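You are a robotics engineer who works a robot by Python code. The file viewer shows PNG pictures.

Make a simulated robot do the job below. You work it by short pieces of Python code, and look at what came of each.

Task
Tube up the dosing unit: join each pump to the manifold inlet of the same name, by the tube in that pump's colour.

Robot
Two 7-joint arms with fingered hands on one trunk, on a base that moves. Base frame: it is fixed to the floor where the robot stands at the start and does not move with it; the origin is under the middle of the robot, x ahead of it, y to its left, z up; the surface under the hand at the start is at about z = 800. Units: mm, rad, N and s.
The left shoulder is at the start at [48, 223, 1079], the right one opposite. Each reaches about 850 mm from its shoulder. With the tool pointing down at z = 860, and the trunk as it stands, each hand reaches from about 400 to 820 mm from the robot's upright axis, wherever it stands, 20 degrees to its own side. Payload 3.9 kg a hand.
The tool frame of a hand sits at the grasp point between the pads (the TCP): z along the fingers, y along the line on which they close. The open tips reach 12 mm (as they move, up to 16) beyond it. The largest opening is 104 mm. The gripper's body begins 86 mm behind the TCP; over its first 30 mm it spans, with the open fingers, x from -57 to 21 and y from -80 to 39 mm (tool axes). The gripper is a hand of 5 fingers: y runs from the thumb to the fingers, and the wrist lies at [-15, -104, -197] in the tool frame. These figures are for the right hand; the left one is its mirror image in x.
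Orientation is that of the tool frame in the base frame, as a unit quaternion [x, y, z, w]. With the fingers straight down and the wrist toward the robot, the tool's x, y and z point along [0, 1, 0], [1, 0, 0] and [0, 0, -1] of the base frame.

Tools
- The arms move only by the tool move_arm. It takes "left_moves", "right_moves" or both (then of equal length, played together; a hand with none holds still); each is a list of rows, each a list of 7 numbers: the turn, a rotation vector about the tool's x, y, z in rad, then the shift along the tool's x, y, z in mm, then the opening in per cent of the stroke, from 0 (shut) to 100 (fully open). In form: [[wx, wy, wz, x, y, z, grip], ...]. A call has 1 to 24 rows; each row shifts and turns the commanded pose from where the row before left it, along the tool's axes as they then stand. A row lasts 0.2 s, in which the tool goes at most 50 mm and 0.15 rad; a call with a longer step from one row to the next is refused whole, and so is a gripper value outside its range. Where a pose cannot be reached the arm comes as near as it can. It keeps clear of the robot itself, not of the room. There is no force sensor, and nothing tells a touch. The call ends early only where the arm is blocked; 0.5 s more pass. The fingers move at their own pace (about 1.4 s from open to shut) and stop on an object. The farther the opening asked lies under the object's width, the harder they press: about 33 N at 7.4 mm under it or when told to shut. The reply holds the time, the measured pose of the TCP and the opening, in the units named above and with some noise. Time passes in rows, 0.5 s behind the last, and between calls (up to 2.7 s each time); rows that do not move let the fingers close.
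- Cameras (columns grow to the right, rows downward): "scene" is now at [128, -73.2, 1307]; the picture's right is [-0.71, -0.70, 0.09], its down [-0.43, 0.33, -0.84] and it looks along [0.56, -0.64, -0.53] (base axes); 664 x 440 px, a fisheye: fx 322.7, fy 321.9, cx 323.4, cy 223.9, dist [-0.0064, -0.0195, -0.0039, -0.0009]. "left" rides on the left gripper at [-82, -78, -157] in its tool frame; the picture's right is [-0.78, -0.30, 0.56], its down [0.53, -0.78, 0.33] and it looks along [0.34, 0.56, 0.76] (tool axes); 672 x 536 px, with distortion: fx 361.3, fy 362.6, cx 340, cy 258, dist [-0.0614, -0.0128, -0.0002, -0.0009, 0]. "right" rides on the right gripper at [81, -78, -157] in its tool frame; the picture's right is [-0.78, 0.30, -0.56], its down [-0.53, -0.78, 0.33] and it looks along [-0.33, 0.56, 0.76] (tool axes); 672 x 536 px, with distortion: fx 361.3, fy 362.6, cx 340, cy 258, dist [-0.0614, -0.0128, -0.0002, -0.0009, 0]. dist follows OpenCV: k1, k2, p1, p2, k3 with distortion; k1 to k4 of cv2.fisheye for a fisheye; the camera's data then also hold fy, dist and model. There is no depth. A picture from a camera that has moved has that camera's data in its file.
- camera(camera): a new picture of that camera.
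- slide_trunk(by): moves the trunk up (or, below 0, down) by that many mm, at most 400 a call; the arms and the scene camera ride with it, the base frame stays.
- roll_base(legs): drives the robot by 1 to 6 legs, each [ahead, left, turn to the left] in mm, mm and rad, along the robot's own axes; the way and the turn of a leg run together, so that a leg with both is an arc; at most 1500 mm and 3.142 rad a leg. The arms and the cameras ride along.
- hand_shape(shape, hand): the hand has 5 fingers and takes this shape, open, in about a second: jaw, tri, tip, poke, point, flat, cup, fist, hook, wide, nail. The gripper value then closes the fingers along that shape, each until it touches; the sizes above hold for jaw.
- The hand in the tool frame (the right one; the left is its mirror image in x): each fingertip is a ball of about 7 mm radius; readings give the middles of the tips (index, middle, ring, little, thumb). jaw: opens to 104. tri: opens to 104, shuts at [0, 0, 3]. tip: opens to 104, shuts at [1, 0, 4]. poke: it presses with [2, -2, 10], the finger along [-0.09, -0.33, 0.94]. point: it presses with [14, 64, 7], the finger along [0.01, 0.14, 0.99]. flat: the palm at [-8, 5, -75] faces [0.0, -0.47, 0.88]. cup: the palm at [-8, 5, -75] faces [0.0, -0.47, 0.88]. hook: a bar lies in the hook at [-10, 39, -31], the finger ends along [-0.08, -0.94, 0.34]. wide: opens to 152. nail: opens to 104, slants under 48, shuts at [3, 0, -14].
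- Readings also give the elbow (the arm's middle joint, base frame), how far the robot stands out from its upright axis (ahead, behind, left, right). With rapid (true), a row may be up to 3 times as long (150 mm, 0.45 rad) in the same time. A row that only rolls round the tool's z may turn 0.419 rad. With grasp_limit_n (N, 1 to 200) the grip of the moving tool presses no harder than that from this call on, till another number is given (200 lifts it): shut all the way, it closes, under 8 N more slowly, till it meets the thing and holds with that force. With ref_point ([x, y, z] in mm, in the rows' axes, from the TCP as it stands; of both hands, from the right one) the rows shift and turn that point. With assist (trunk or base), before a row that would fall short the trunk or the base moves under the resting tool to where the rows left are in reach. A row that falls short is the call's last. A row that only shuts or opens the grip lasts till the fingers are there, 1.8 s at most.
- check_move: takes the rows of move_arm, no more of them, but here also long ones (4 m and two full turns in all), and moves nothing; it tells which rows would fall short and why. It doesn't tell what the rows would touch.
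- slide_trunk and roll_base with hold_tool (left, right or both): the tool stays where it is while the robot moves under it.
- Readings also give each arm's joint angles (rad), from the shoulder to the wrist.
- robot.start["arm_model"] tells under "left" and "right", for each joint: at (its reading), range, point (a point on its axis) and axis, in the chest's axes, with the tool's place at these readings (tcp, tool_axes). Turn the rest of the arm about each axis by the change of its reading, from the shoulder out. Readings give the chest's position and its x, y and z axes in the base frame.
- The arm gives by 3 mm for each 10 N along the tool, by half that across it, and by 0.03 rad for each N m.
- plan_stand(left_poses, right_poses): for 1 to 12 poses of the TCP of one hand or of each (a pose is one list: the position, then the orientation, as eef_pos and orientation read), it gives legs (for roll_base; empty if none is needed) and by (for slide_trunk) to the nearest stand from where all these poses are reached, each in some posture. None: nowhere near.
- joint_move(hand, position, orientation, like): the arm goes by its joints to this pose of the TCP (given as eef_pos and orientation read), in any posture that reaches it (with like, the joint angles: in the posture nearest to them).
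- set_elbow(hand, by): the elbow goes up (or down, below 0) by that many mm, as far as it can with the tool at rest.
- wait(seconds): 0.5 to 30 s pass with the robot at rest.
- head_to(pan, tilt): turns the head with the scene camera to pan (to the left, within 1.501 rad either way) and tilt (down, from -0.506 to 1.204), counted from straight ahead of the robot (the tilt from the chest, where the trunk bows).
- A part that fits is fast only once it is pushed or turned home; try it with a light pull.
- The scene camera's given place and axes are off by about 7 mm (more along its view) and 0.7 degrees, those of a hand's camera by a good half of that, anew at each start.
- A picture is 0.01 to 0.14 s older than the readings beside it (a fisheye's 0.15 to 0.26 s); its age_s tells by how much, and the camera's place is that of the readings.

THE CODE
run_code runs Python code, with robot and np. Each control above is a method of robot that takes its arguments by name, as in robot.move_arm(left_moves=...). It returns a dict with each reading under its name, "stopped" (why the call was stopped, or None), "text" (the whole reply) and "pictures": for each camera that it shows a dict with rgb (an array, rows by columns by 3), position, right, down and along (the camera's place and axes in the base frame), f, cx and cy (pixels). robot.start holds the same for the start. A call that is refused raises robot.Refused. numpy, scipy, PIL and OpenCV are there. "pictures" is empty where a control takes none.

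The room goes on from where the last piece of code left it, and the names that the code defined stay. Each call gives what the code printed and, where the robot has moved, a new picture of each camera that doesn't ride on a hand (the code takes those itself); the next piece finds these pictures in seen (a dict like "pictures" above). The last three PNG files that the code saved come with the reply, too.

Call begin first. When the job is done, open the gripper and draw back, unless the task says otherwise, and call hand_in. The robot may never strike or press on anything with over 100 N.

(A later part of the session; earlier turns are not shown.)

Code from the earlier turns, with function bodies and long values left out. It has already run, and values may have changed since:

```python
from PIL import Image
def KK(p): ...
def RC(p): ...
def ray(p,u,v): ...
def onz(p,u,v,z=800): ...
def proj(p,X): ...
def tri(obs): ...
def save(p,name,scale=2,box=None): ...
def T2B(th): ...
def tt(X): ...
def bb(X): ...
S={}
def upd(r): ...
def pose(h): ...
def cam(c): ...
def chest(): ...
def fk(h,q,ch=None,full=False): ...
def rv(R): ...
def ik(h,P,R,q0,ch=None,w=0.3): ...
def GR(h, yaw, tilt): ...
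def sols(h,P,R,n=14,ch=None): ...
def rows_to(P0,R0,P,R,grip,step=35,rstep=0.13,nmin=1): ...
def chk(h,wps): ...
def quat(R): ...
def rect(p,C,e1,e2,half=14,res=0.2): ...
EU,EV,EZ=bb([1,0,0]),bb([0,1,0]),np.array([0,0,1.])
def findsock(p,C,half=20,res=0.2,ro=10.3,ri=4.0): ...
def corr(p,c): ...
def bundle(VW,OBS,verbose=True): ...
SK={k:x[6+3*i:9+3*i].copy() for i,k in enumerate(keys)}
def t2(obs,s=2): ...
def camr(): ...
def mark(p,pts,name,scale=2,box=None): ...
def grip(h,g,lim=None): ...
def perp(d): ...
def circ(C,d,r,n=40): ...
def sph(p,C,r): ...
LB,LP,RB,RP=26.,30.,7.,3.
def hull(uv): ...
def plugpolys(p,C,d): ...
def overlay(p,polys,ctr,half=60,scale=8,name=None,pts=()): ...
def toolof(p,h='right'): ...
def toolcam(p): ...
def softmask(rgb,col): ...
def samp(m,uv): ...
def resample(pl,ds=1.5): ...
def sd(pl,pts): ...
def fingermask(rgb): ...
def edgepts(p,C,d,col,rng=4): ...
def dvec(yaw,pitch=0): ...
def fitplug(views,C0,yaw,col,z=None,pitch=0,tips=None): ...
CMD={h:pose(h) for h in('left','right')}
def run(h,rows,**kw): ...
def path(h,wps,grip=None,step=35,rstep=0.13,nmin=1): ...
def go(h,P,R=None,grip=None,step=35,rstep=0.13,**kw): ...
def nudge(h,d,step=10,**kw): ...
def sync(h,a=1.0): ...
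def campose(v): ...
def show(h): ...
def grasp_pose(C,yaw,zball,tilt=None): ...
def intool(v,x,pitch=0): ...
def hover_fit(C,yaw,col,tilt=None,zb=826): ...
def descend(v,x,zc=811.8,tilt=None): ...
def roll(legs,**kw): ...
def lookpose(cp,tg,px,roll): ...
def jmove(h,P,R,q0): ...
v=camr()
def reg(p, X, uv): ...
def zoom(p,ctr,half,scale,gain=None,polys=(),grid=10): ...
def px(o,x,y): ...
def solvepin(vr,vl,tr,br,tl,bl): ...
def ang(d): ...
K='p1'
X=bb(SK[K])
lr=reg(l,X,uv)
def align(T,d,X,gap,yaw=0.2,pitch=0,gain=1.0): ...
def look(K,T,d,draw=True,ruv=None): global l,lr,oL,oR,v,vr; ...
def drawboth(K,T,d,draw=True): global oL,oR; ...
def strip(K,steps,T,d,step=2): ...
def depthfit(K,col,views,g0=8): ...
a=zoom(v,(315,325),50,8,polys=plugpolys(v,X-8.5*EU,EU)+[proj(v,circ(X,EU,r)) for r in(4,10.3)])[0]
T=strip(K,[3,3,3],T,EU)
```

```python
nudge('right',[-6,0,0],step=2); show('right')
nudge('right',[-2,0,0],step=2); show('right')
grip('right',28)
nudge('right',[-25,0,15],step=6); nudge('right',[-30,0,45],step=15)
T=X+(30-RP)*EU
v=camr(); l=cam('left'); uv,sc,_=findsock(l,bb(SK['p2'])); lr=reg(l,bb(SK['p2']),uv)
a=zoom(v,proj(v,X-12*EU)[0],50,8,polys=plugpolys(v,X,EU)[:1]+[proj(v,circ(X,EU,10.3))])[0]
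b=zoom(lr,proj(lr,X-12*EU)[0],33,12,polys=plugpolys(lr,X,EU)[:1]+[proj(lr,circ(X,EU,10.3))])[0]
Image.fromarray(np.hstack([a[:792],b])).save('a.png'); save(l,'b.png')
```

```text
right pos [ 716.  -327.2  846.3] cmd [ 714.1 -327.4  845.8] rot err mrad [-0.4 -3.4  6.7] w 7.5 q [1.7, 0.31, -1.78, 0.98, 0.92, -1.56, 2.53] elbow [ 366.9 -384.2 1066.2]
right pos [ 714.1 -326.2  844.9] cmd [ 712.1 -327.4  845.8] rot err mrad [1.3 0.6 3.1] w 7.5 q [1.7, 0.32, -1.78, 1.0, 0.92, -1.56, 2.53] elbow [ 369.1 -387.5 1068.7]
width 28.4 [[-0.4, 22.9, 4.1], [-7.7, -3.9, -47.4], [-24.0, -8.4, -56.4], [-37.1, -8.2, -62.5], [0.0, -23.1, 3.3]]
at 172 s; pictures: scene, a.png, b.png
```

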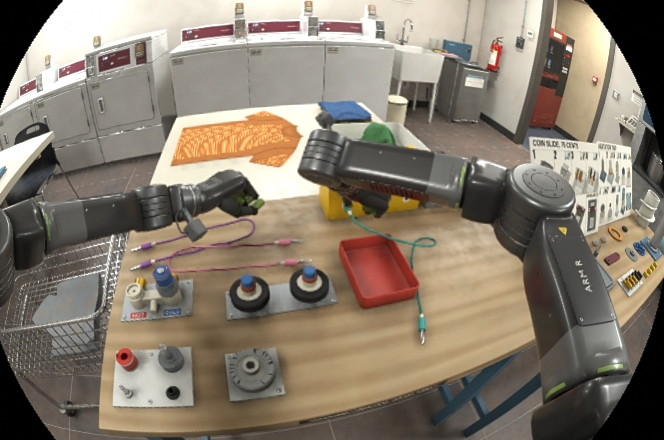

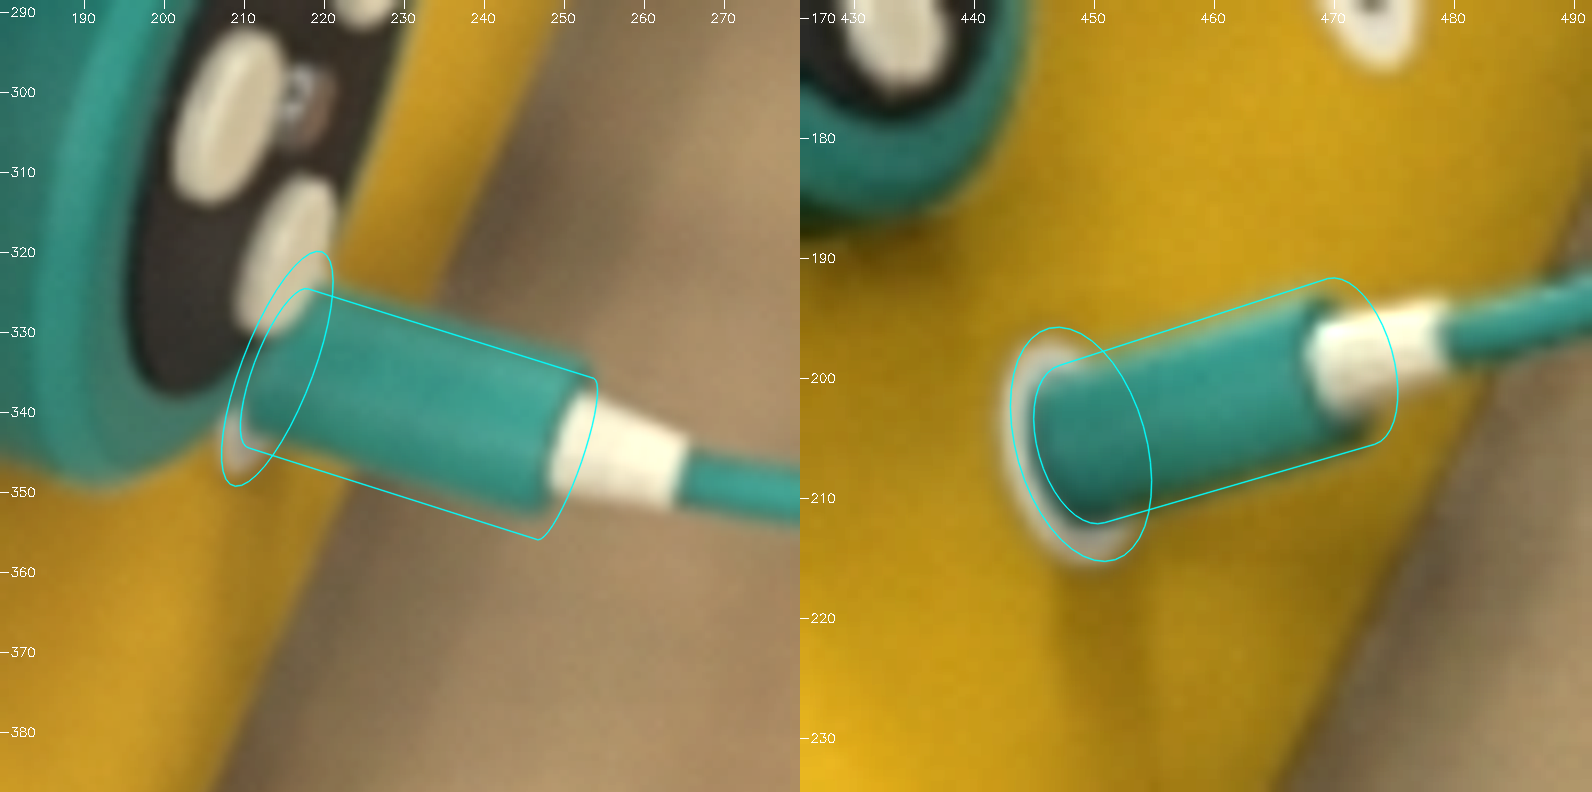

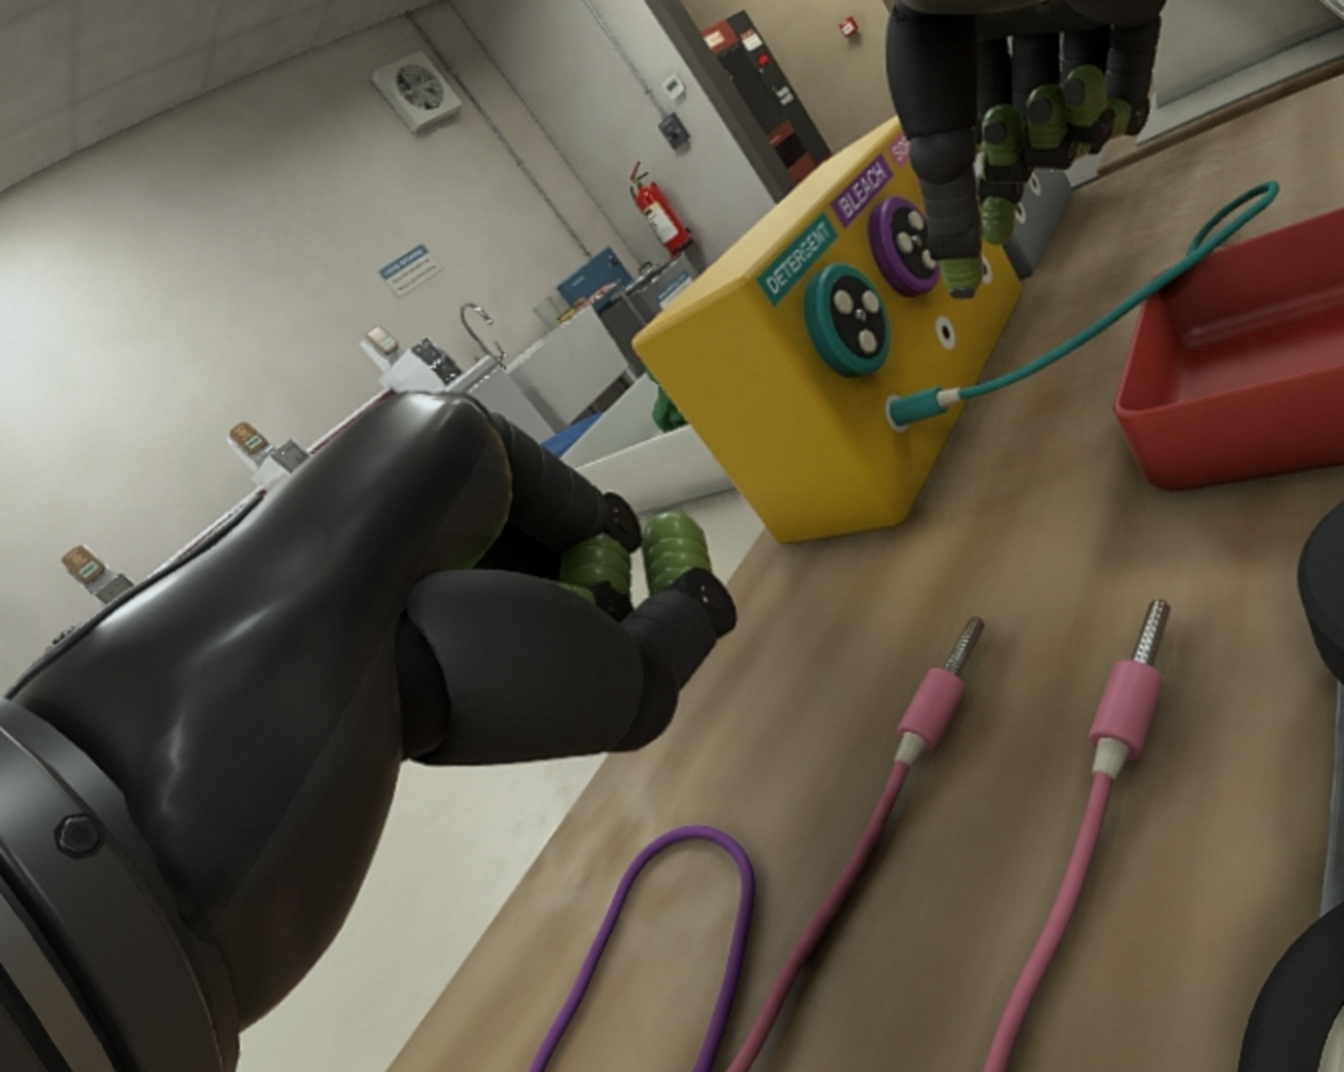

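```python
go('right',bb([600,-420,960]),GR('right',30,20))
go('right',bb([570,-600,940]),GR('right',85,0)); show('right')
va=camr(); save(va,'a.png'); sa=cam('scene')
Image.fromarray(rect(va,bb((530,-500,812)),-EV,-EU,240,0.5)[0]).save('b.png')
```

```text
right pos [ 572.7 -599.8  940.5] cmd [ 570. -600.  940.] rot err mrad [1.3 5.5 0.8] w 28.4 q [1.9, 1.26, -1.65, 1.34, 1.49, -1.06, 0.19] elbow [ 164.1 -605.8 1099.8]
at 176 s; pictures: scene, a.png, b.png
```

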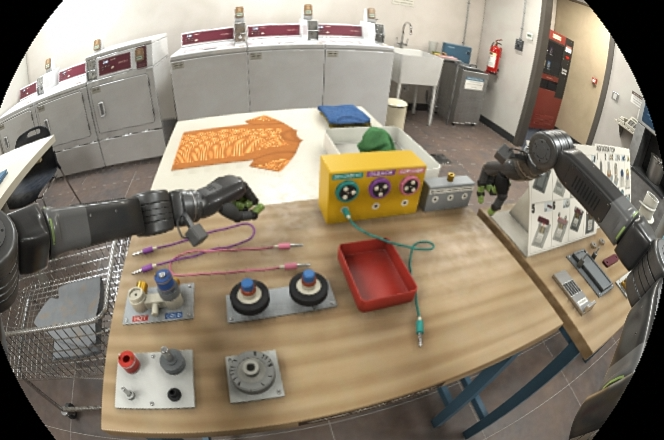

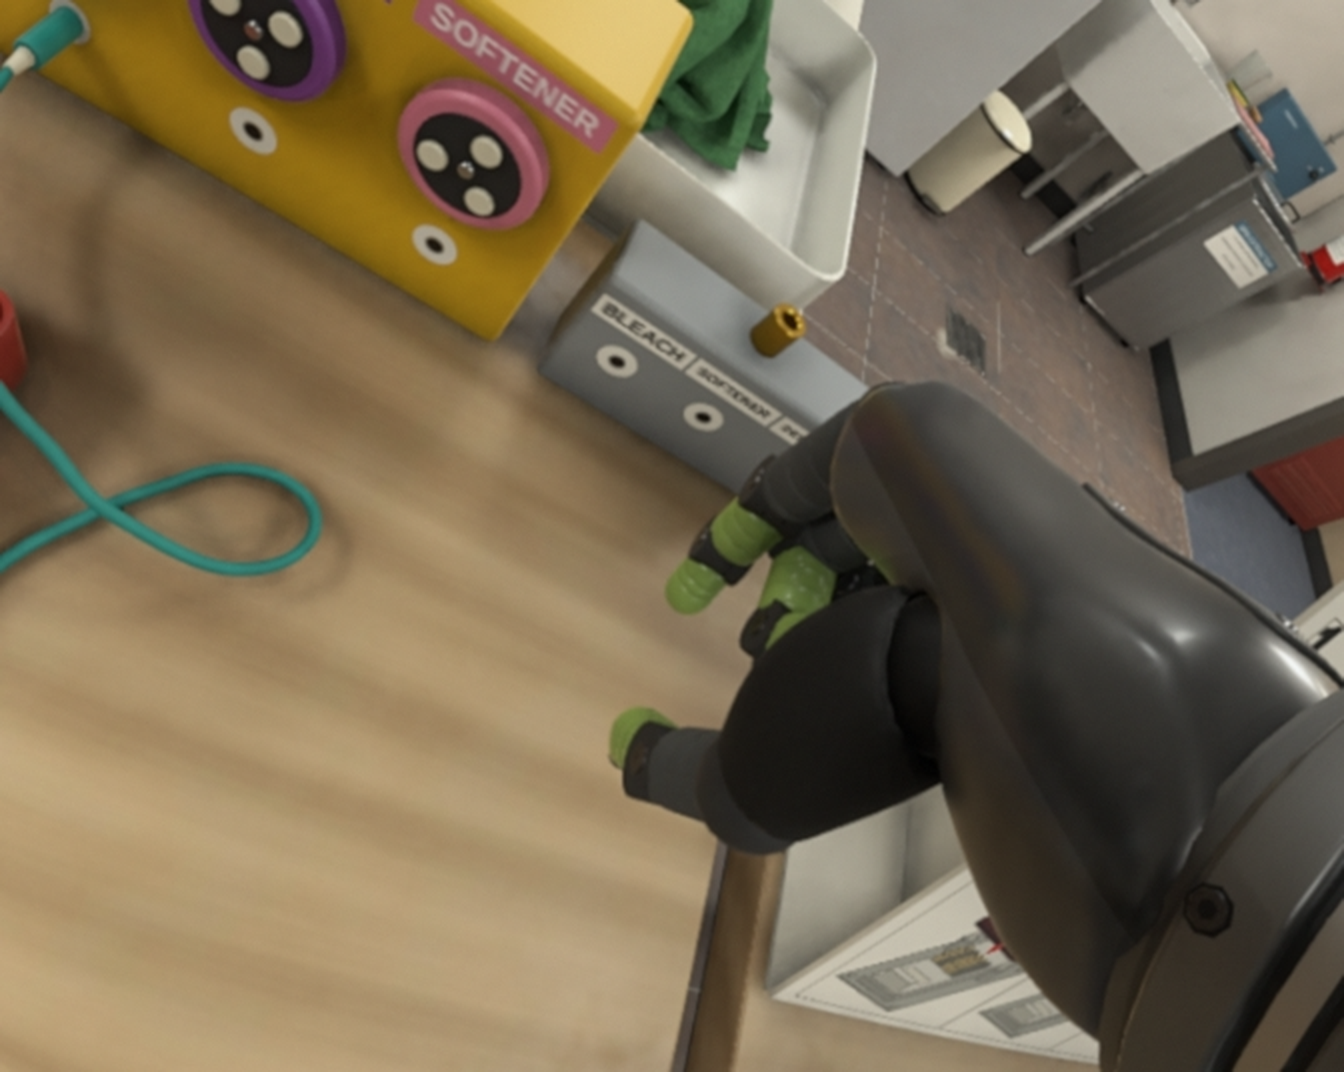

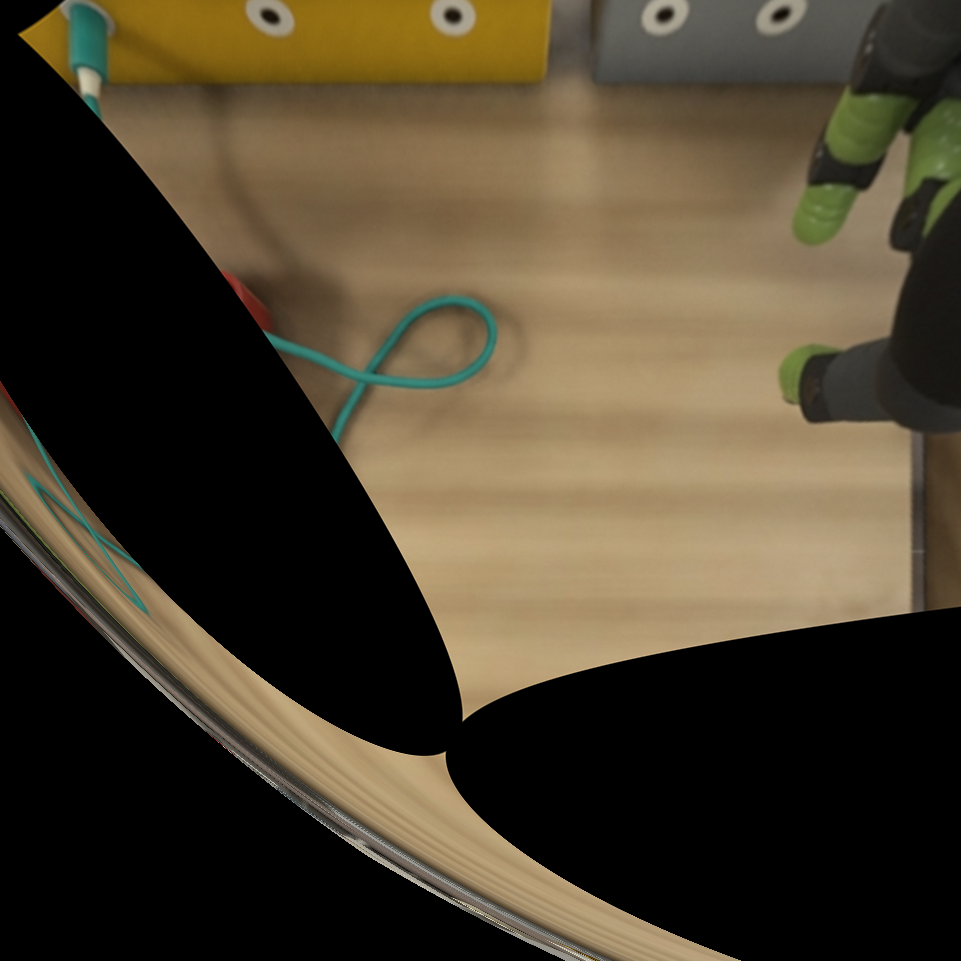

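```python
go('right',bb([575,-490,910]),GR('right',40,10)); show('right')
vb=camr(); save(vb,'a.png'); l=cam('left')
def tm(v,z,c=(595,-470),half=70,res=0.35):
    im=rect(v,bb((c[0],c[1],z)),-EV,-EU,half,res)[0]; return np.clip((softmask(im,'teal')+0.05)*1000,0,255).astype(np.uint8)
Image.fromarray(np.hstack([np.stack([tm(va,z),tm(vb,z),tm(sa,z)],-1) for z in(810,820,830,840)])).save('b.png')
```

```text
right pos [ 575.7 -489.5  909. ] cmd [ 575. -490.  910.] rot err mrad [-2.2 -2.4  1.3] w 28.4 q [1.8, 1.12, -1.66, 1.7, 0.98, -1.36, 1.58] elbow [ 205.1 -585.9 1103. ]
at 178 s; pictures: scene, a.png, b.png
```

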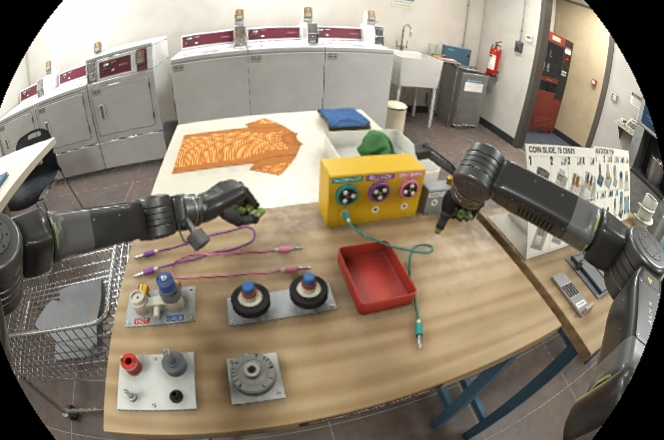

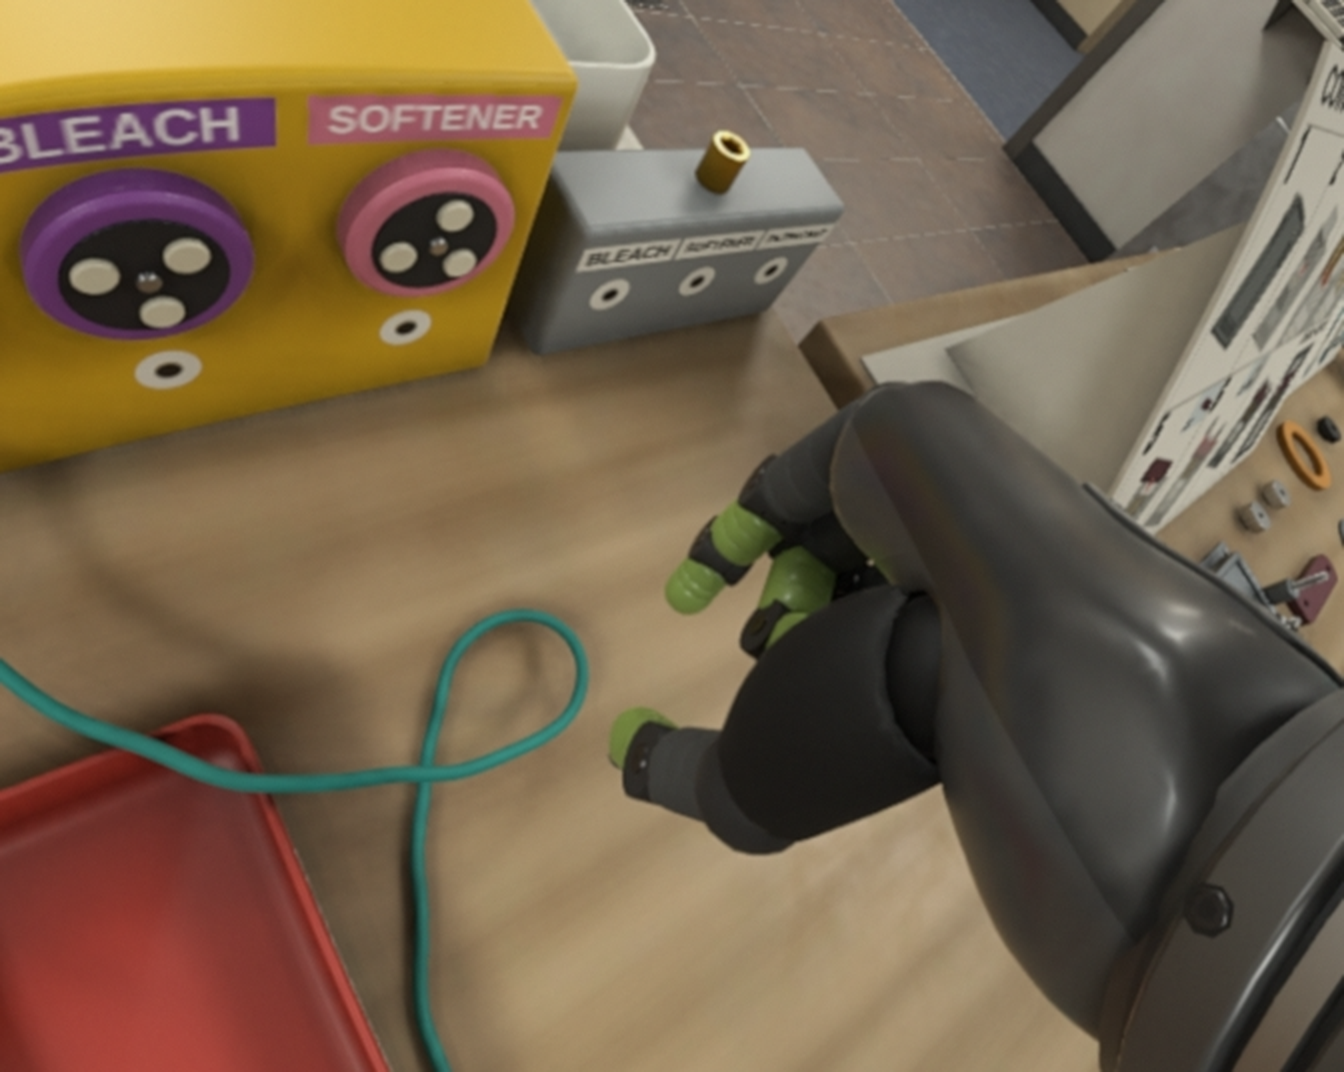

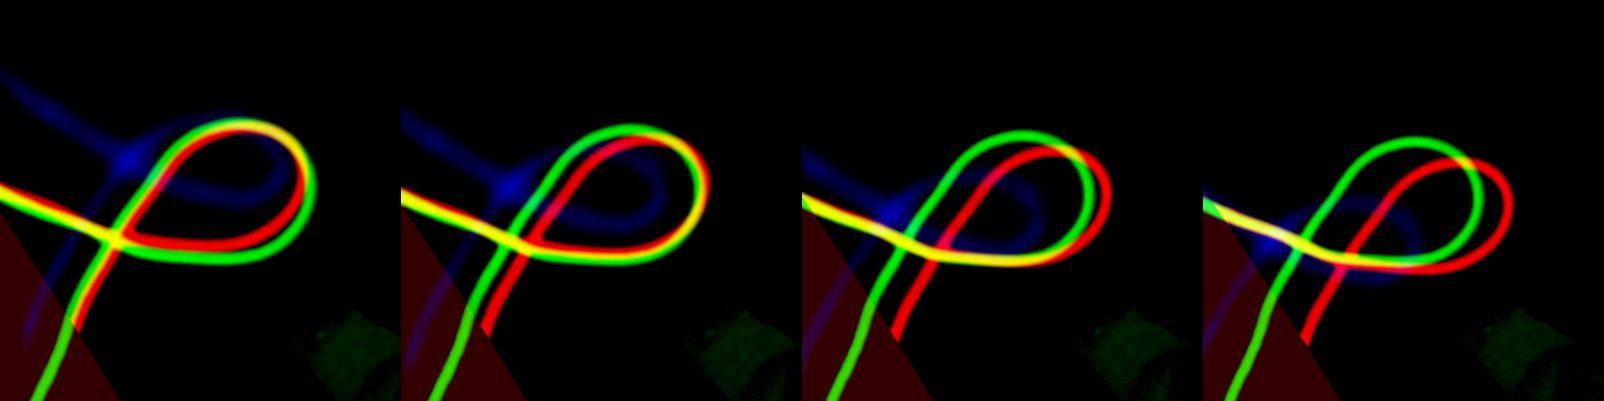

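```python
go('right',bb([574,-481,870]),GR('right',92,0))
go('right',bb([574,-481,815]),GR('right',92,0),step=10); show('right')
v0=camr(); grip('right',0,8); v1=camr()
nudge('right',[0,-10,25],step=8); v2=camr()
Image.fromarray(np.hstack([zoom(v,(320,320),90,3,grid=50)[0] for v in(v0,v1,v2)])).save('a.png'); save(cam('left'),'b.png',4,(420,0,672,250))
```

```text
right pos [ 575.7 -479.3  814. ] cmd [ 574. -481.  815.] rot err mrad [-0.   0.   0.3] w 28.4 q [1.64, 1.18, -1.7, 1.59, 1.23, -0.8, 0.53] elbow [ 190.6 -598.1 1069.4]
width 0.0 [[2.9, 4.2, 4.6], [-7.7, -3.9, -47.4], [-24.6, -7.2, -55.2], [-37.1, -8.2, -62.5], [-0.5, -6.6, 3.7]]
at 185 s; pictures: scene, a.png, b.png
```

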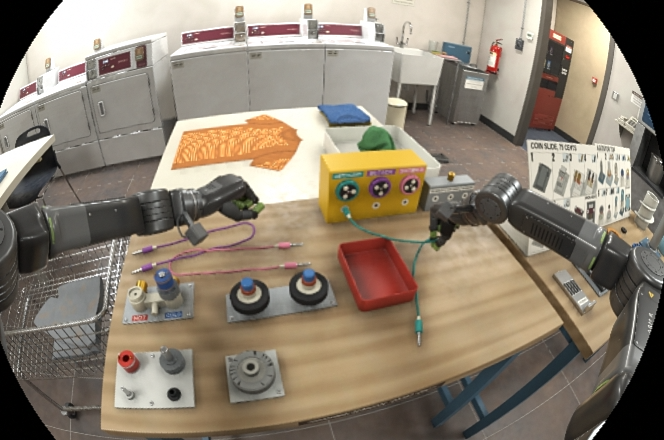

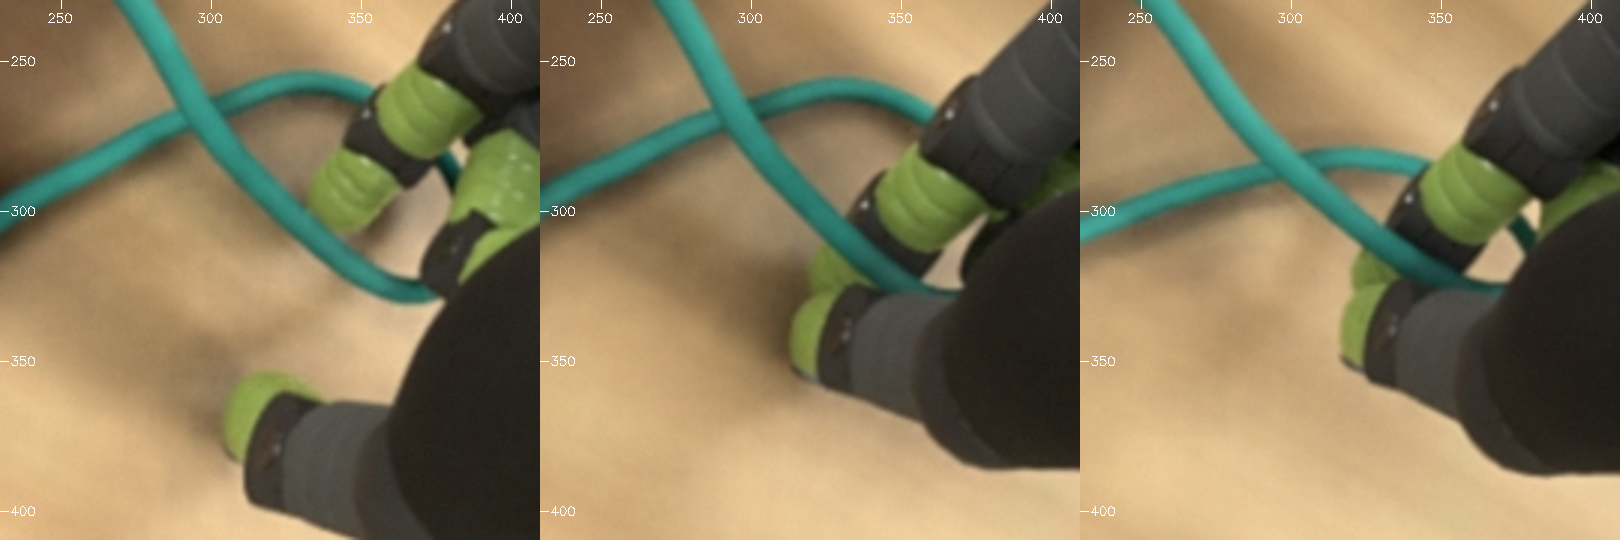

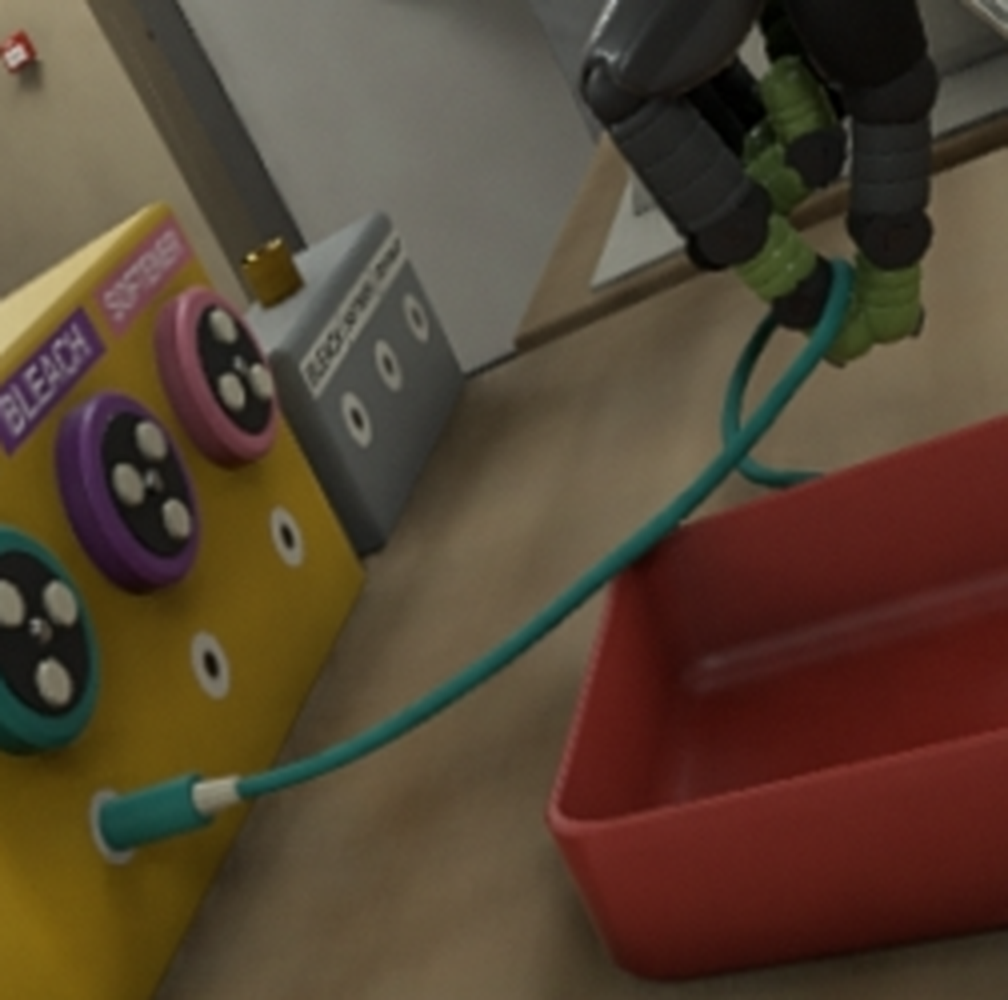

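```python
ss=[]
go('right',bb([555,-505,920]),GR('right',75,0),step=12); ss.append(cam('scene'))
go('right',bb([530,-520,980]),GR('right',60,0),step=12); ss.append(cam('scene'))
go('right',bb([515,-530,1030]),GR('right',55,0),step=12); ss.append(cam('scene')); show('right')
Image.fromarray(np.hstack([zoom(s,(430,250),110,3,gain=1,grid=50)[0] for s in ss])).save('a.png'); save(camr(),'b.png')
```

```text
right pos [ 521.1 -521.9 1022.8] cmd [ 515. -530. 1030.] rot err mrad [ 6.9 -2.1 -8.7] w 0.0 q [2.04, 1.24, -1.53, 1.74, 1.17, -1.59, 1.03] elbow [ 166.6 -604.9 1122. ]
at 193 s; pictures: scene, a.png, b.png
```

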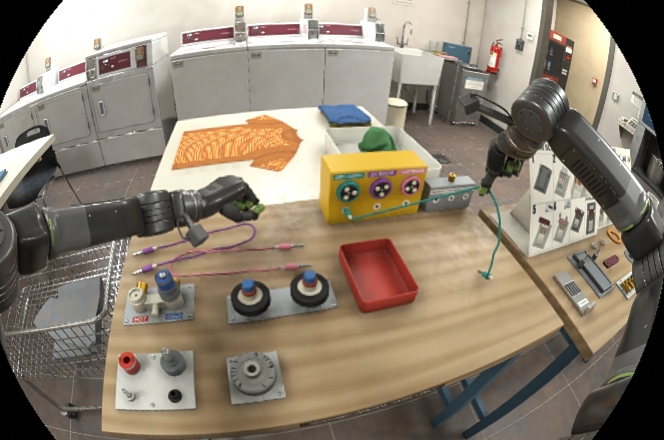

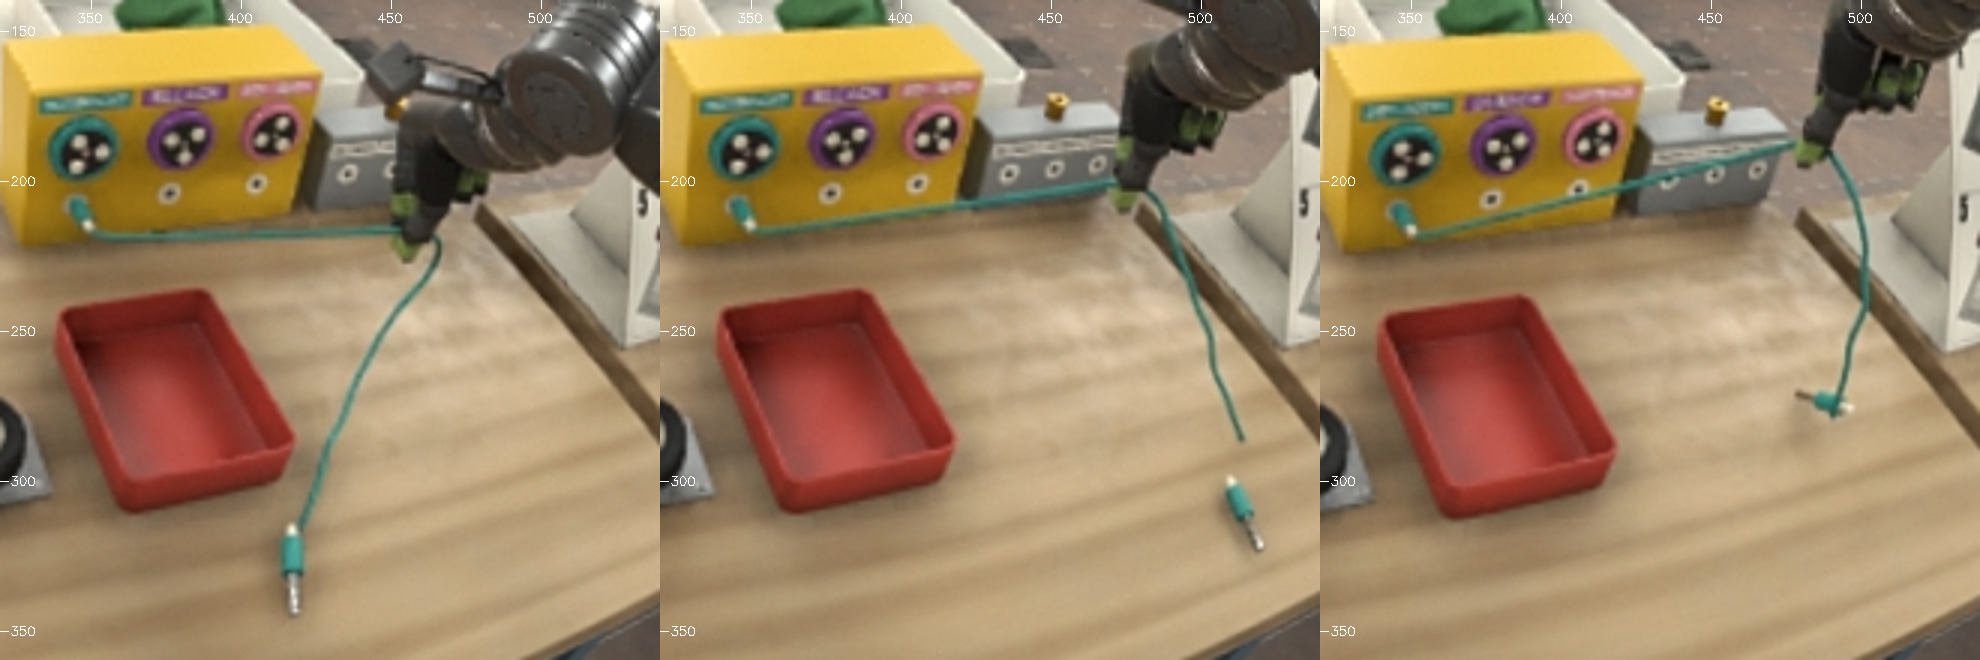

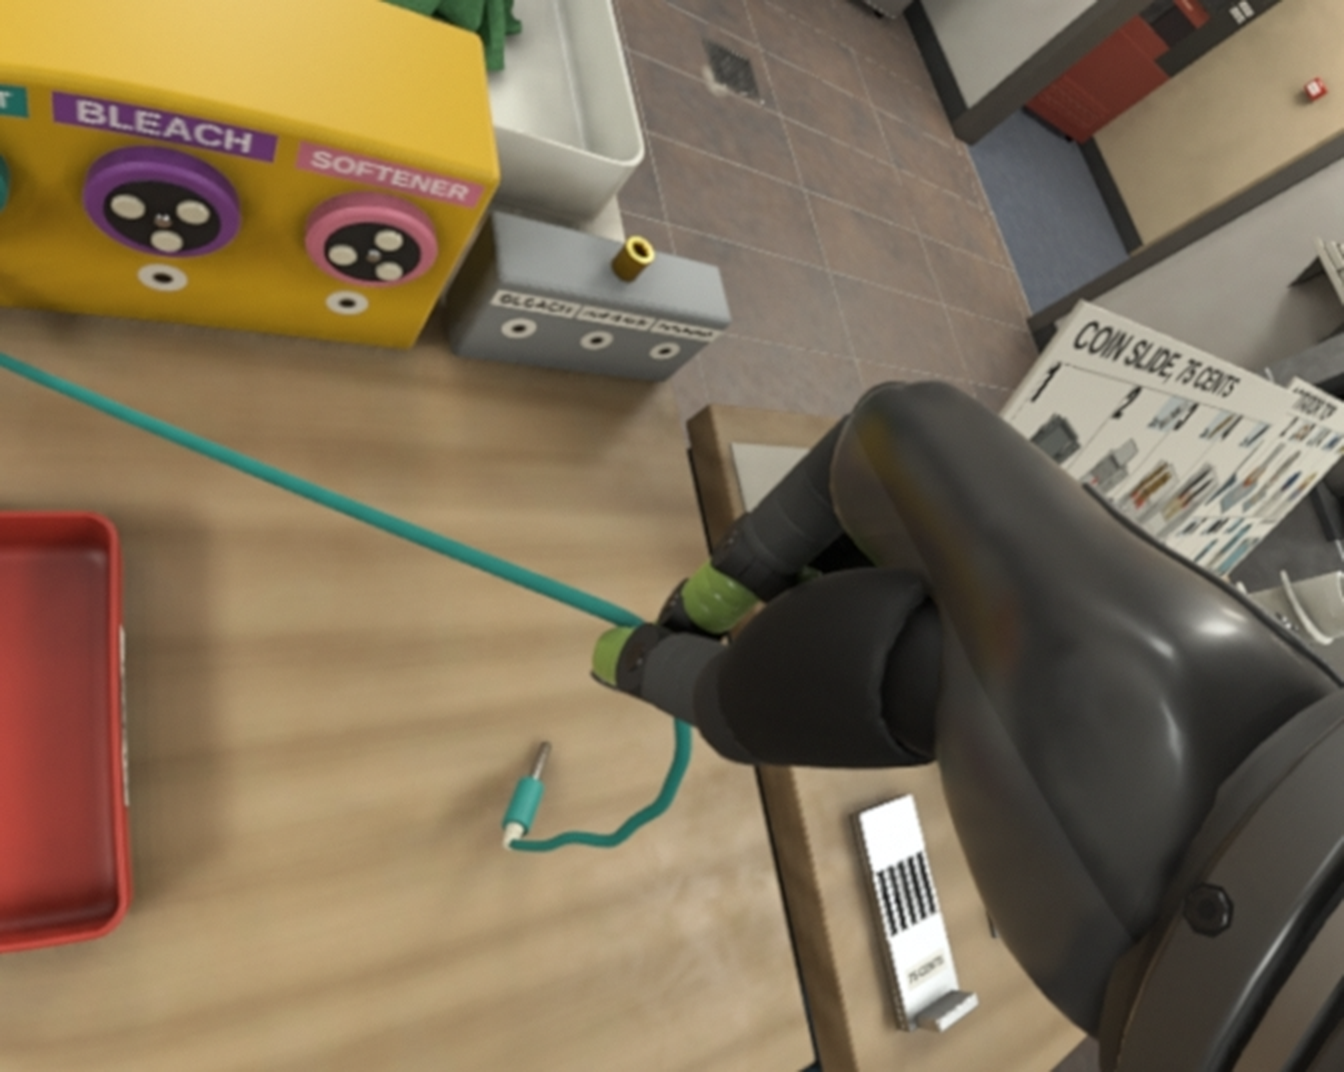

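```python
print(S['right_fingertips'])
dB=np.array([700,-324,842])-tt(CMD['right'][0]); dB/=np.linalg.norm(dB)
nudge('right',dB*45,step=12); show('right'); print(S['right_fingertips'])
s1=cam('scene'); v1=camr(); upd(robot.wait(seconds=1)); s2=cam('scene'); v2=camr()
Image.fromarray(np.hstack([zoom(s,(430,250),110,3,gain=1,grid=50)[0] for s in (s1,s2)])).save('a.png'); save(v2,'b.png'); save(cam('left'),'c.png',4,(420,0,672,250))
```

```text
[[2.2, 2.3, 3.6], [-7.8, -2.3, -58.8], [-25.3, -3.8, -64.2], [-37.5, -5.6, -69.8], [10.3, -5.4, 3.0]]
right pos [ 541.6 -501.9 1003.2] cmd [ 539.9 -502.3 1004.7] rot err mrad [1.9 0.6 1.5] w 0.0 q [1.98, 1.16, -1.55, 1.72, 1.13, -1.56, 1.11] elbow [ 186.7 -592.9 1124.9]
[[1.7, 1.3, 3.6], [-7.8, -2.3, -58.8], [-25.3, -3.8, -64.2], [-37.5, -5.6, -69.8], [11.2, -5.2, 4.8]]
at 197 s; pictures: scene, a.png, b.png, c.png
```

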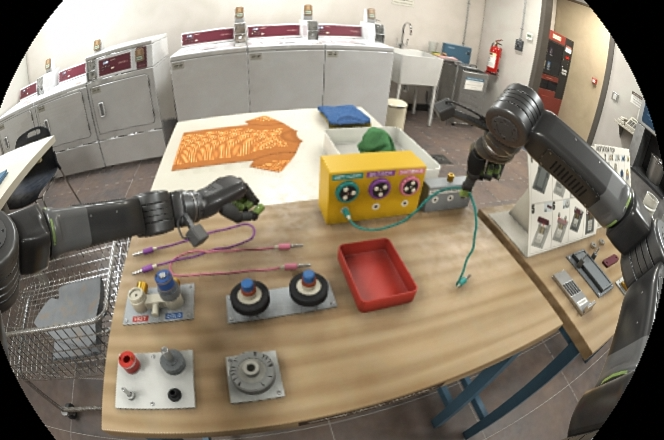

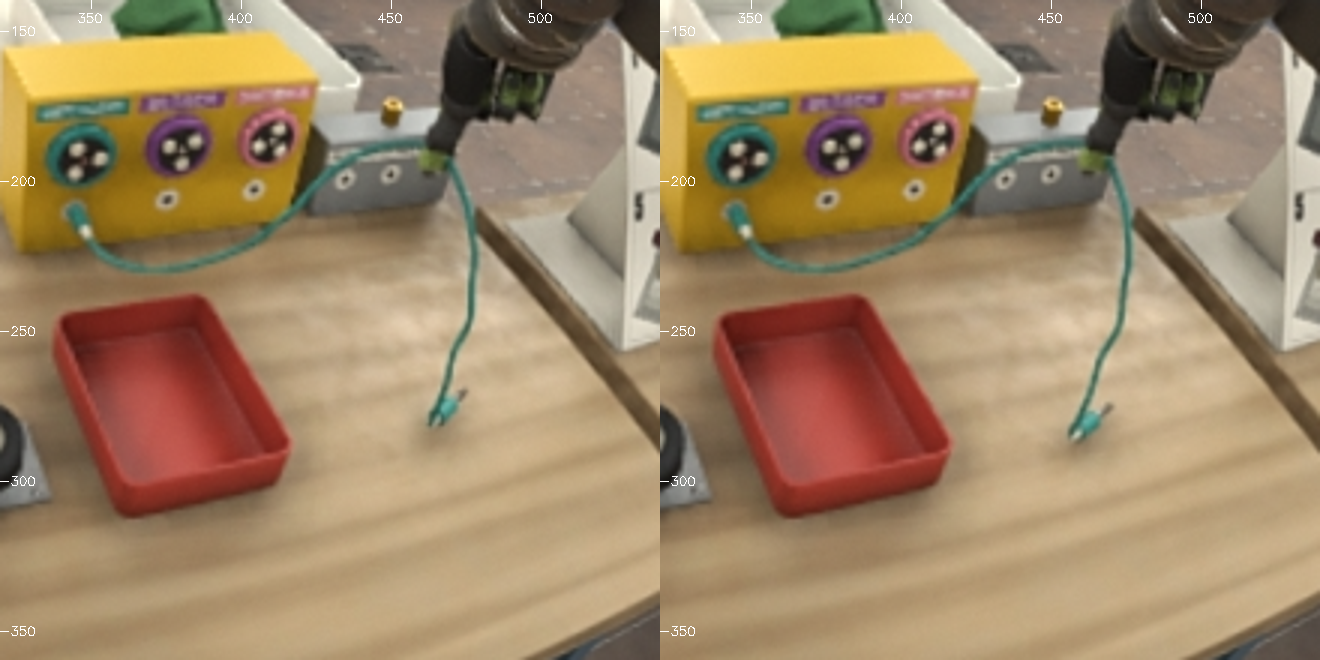

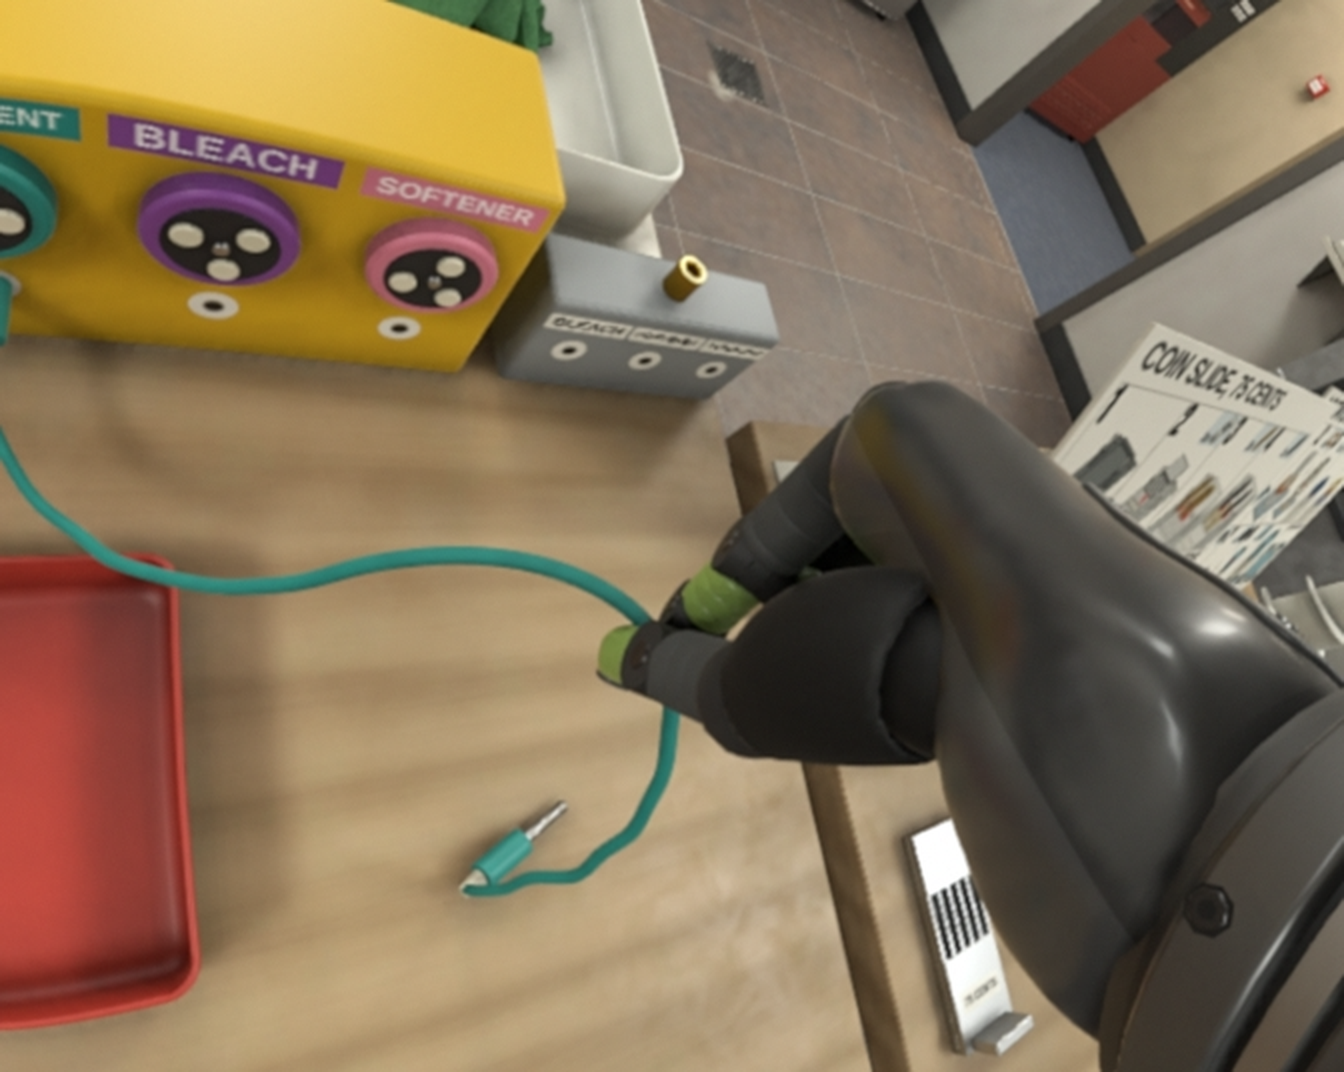

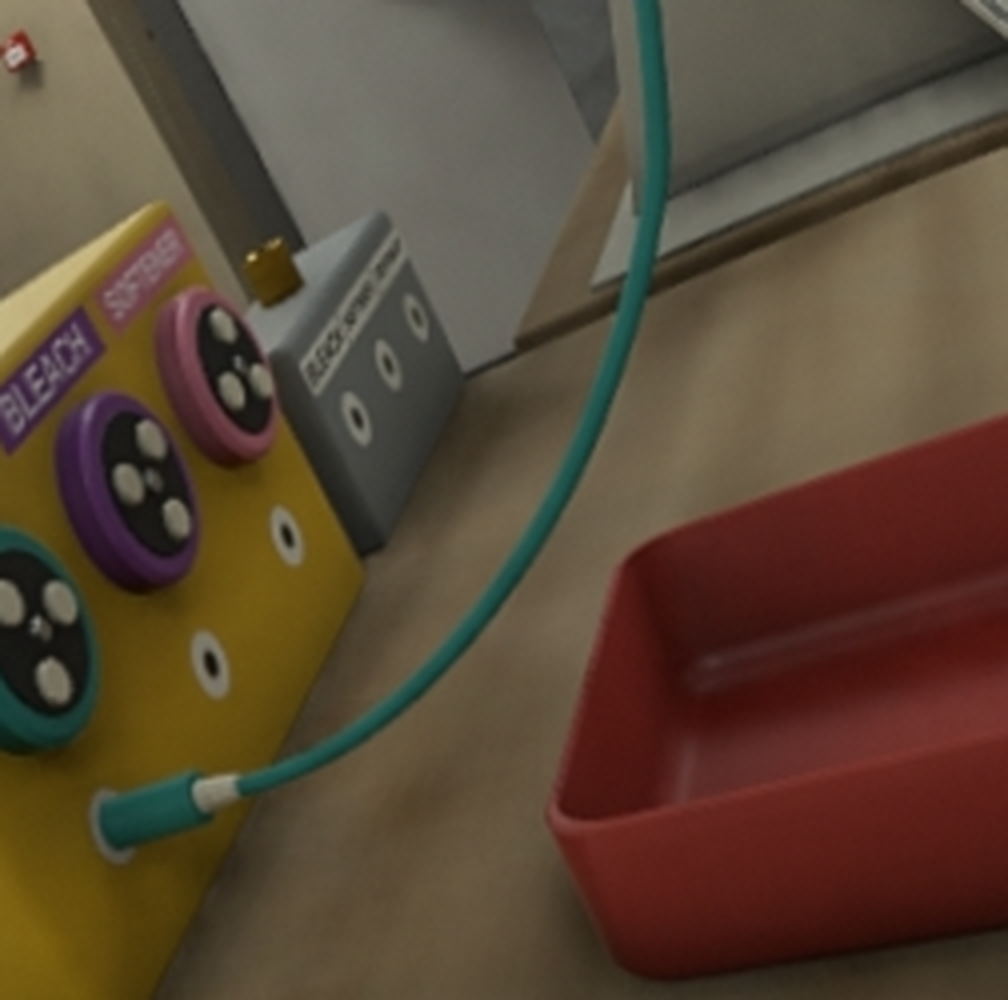

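```python
print('A',t2([(v2,466,888),(s2,(1077-660)/3*2+640,(437/3+140)*2)]),t2([(v2,563,805),(s2,(1110-660)/3*2+640,(407/3+140)*2)]))
PL2,RL2=lookpose((480,-50,990),(480,-520,860),(490,180),30)
print(tt(PL2),tt(PL2+RL2@[15,-104,-197]))
chk('left',[(PL2,RL2)])
```

```text
A (array([ 472.1, -495.5,  814.4]), array([3.3, 3.3])) (array([ 496.8, -549.7,  804.3]), array([6.1, 6.1]))
[ 576.4 -202.2  919.3] [571.8   6.4 998.8]
2 rows: every row is in reach
left fingertips at the last pose, as now bent (base frame): [[471.0, -356.0, 959.0], [487.0, -358.0, 958.0], [502.0, -358.0, 959.0], [515.0, -357.0, 962.0], [446.0, -393.0, 946.0]]
at 197 s; pictures: scene
```

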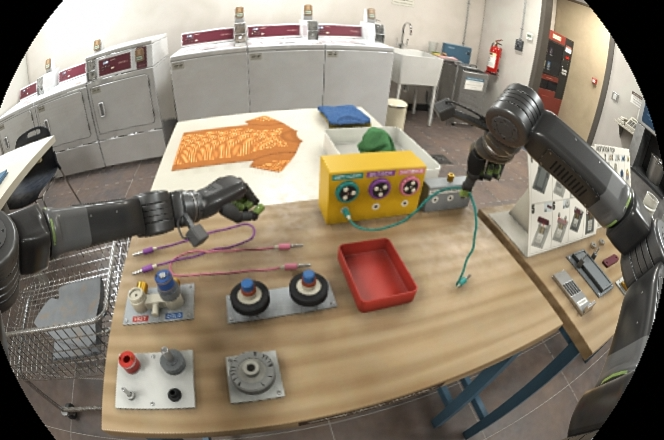

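```python
go('left',PL2+[0,0,25],RL2); 
l=cam('left'); save(l,'a.png'); v=camr(); s=cam('scene')
A0=bb([480,-515,815])
Image.fromarray(np.hstack([zoom(l,proj(l,A0)[0],50,6,grid=50)[0],zoom(v,proj(v,A0)[0],50,6,grid=50)[0],zoom(s,proj(s,A0)[0],30,10,grid=50)[0]])).save('b.png')
```

```text
at 199 s; pictures: scene, a.png, b.png
```

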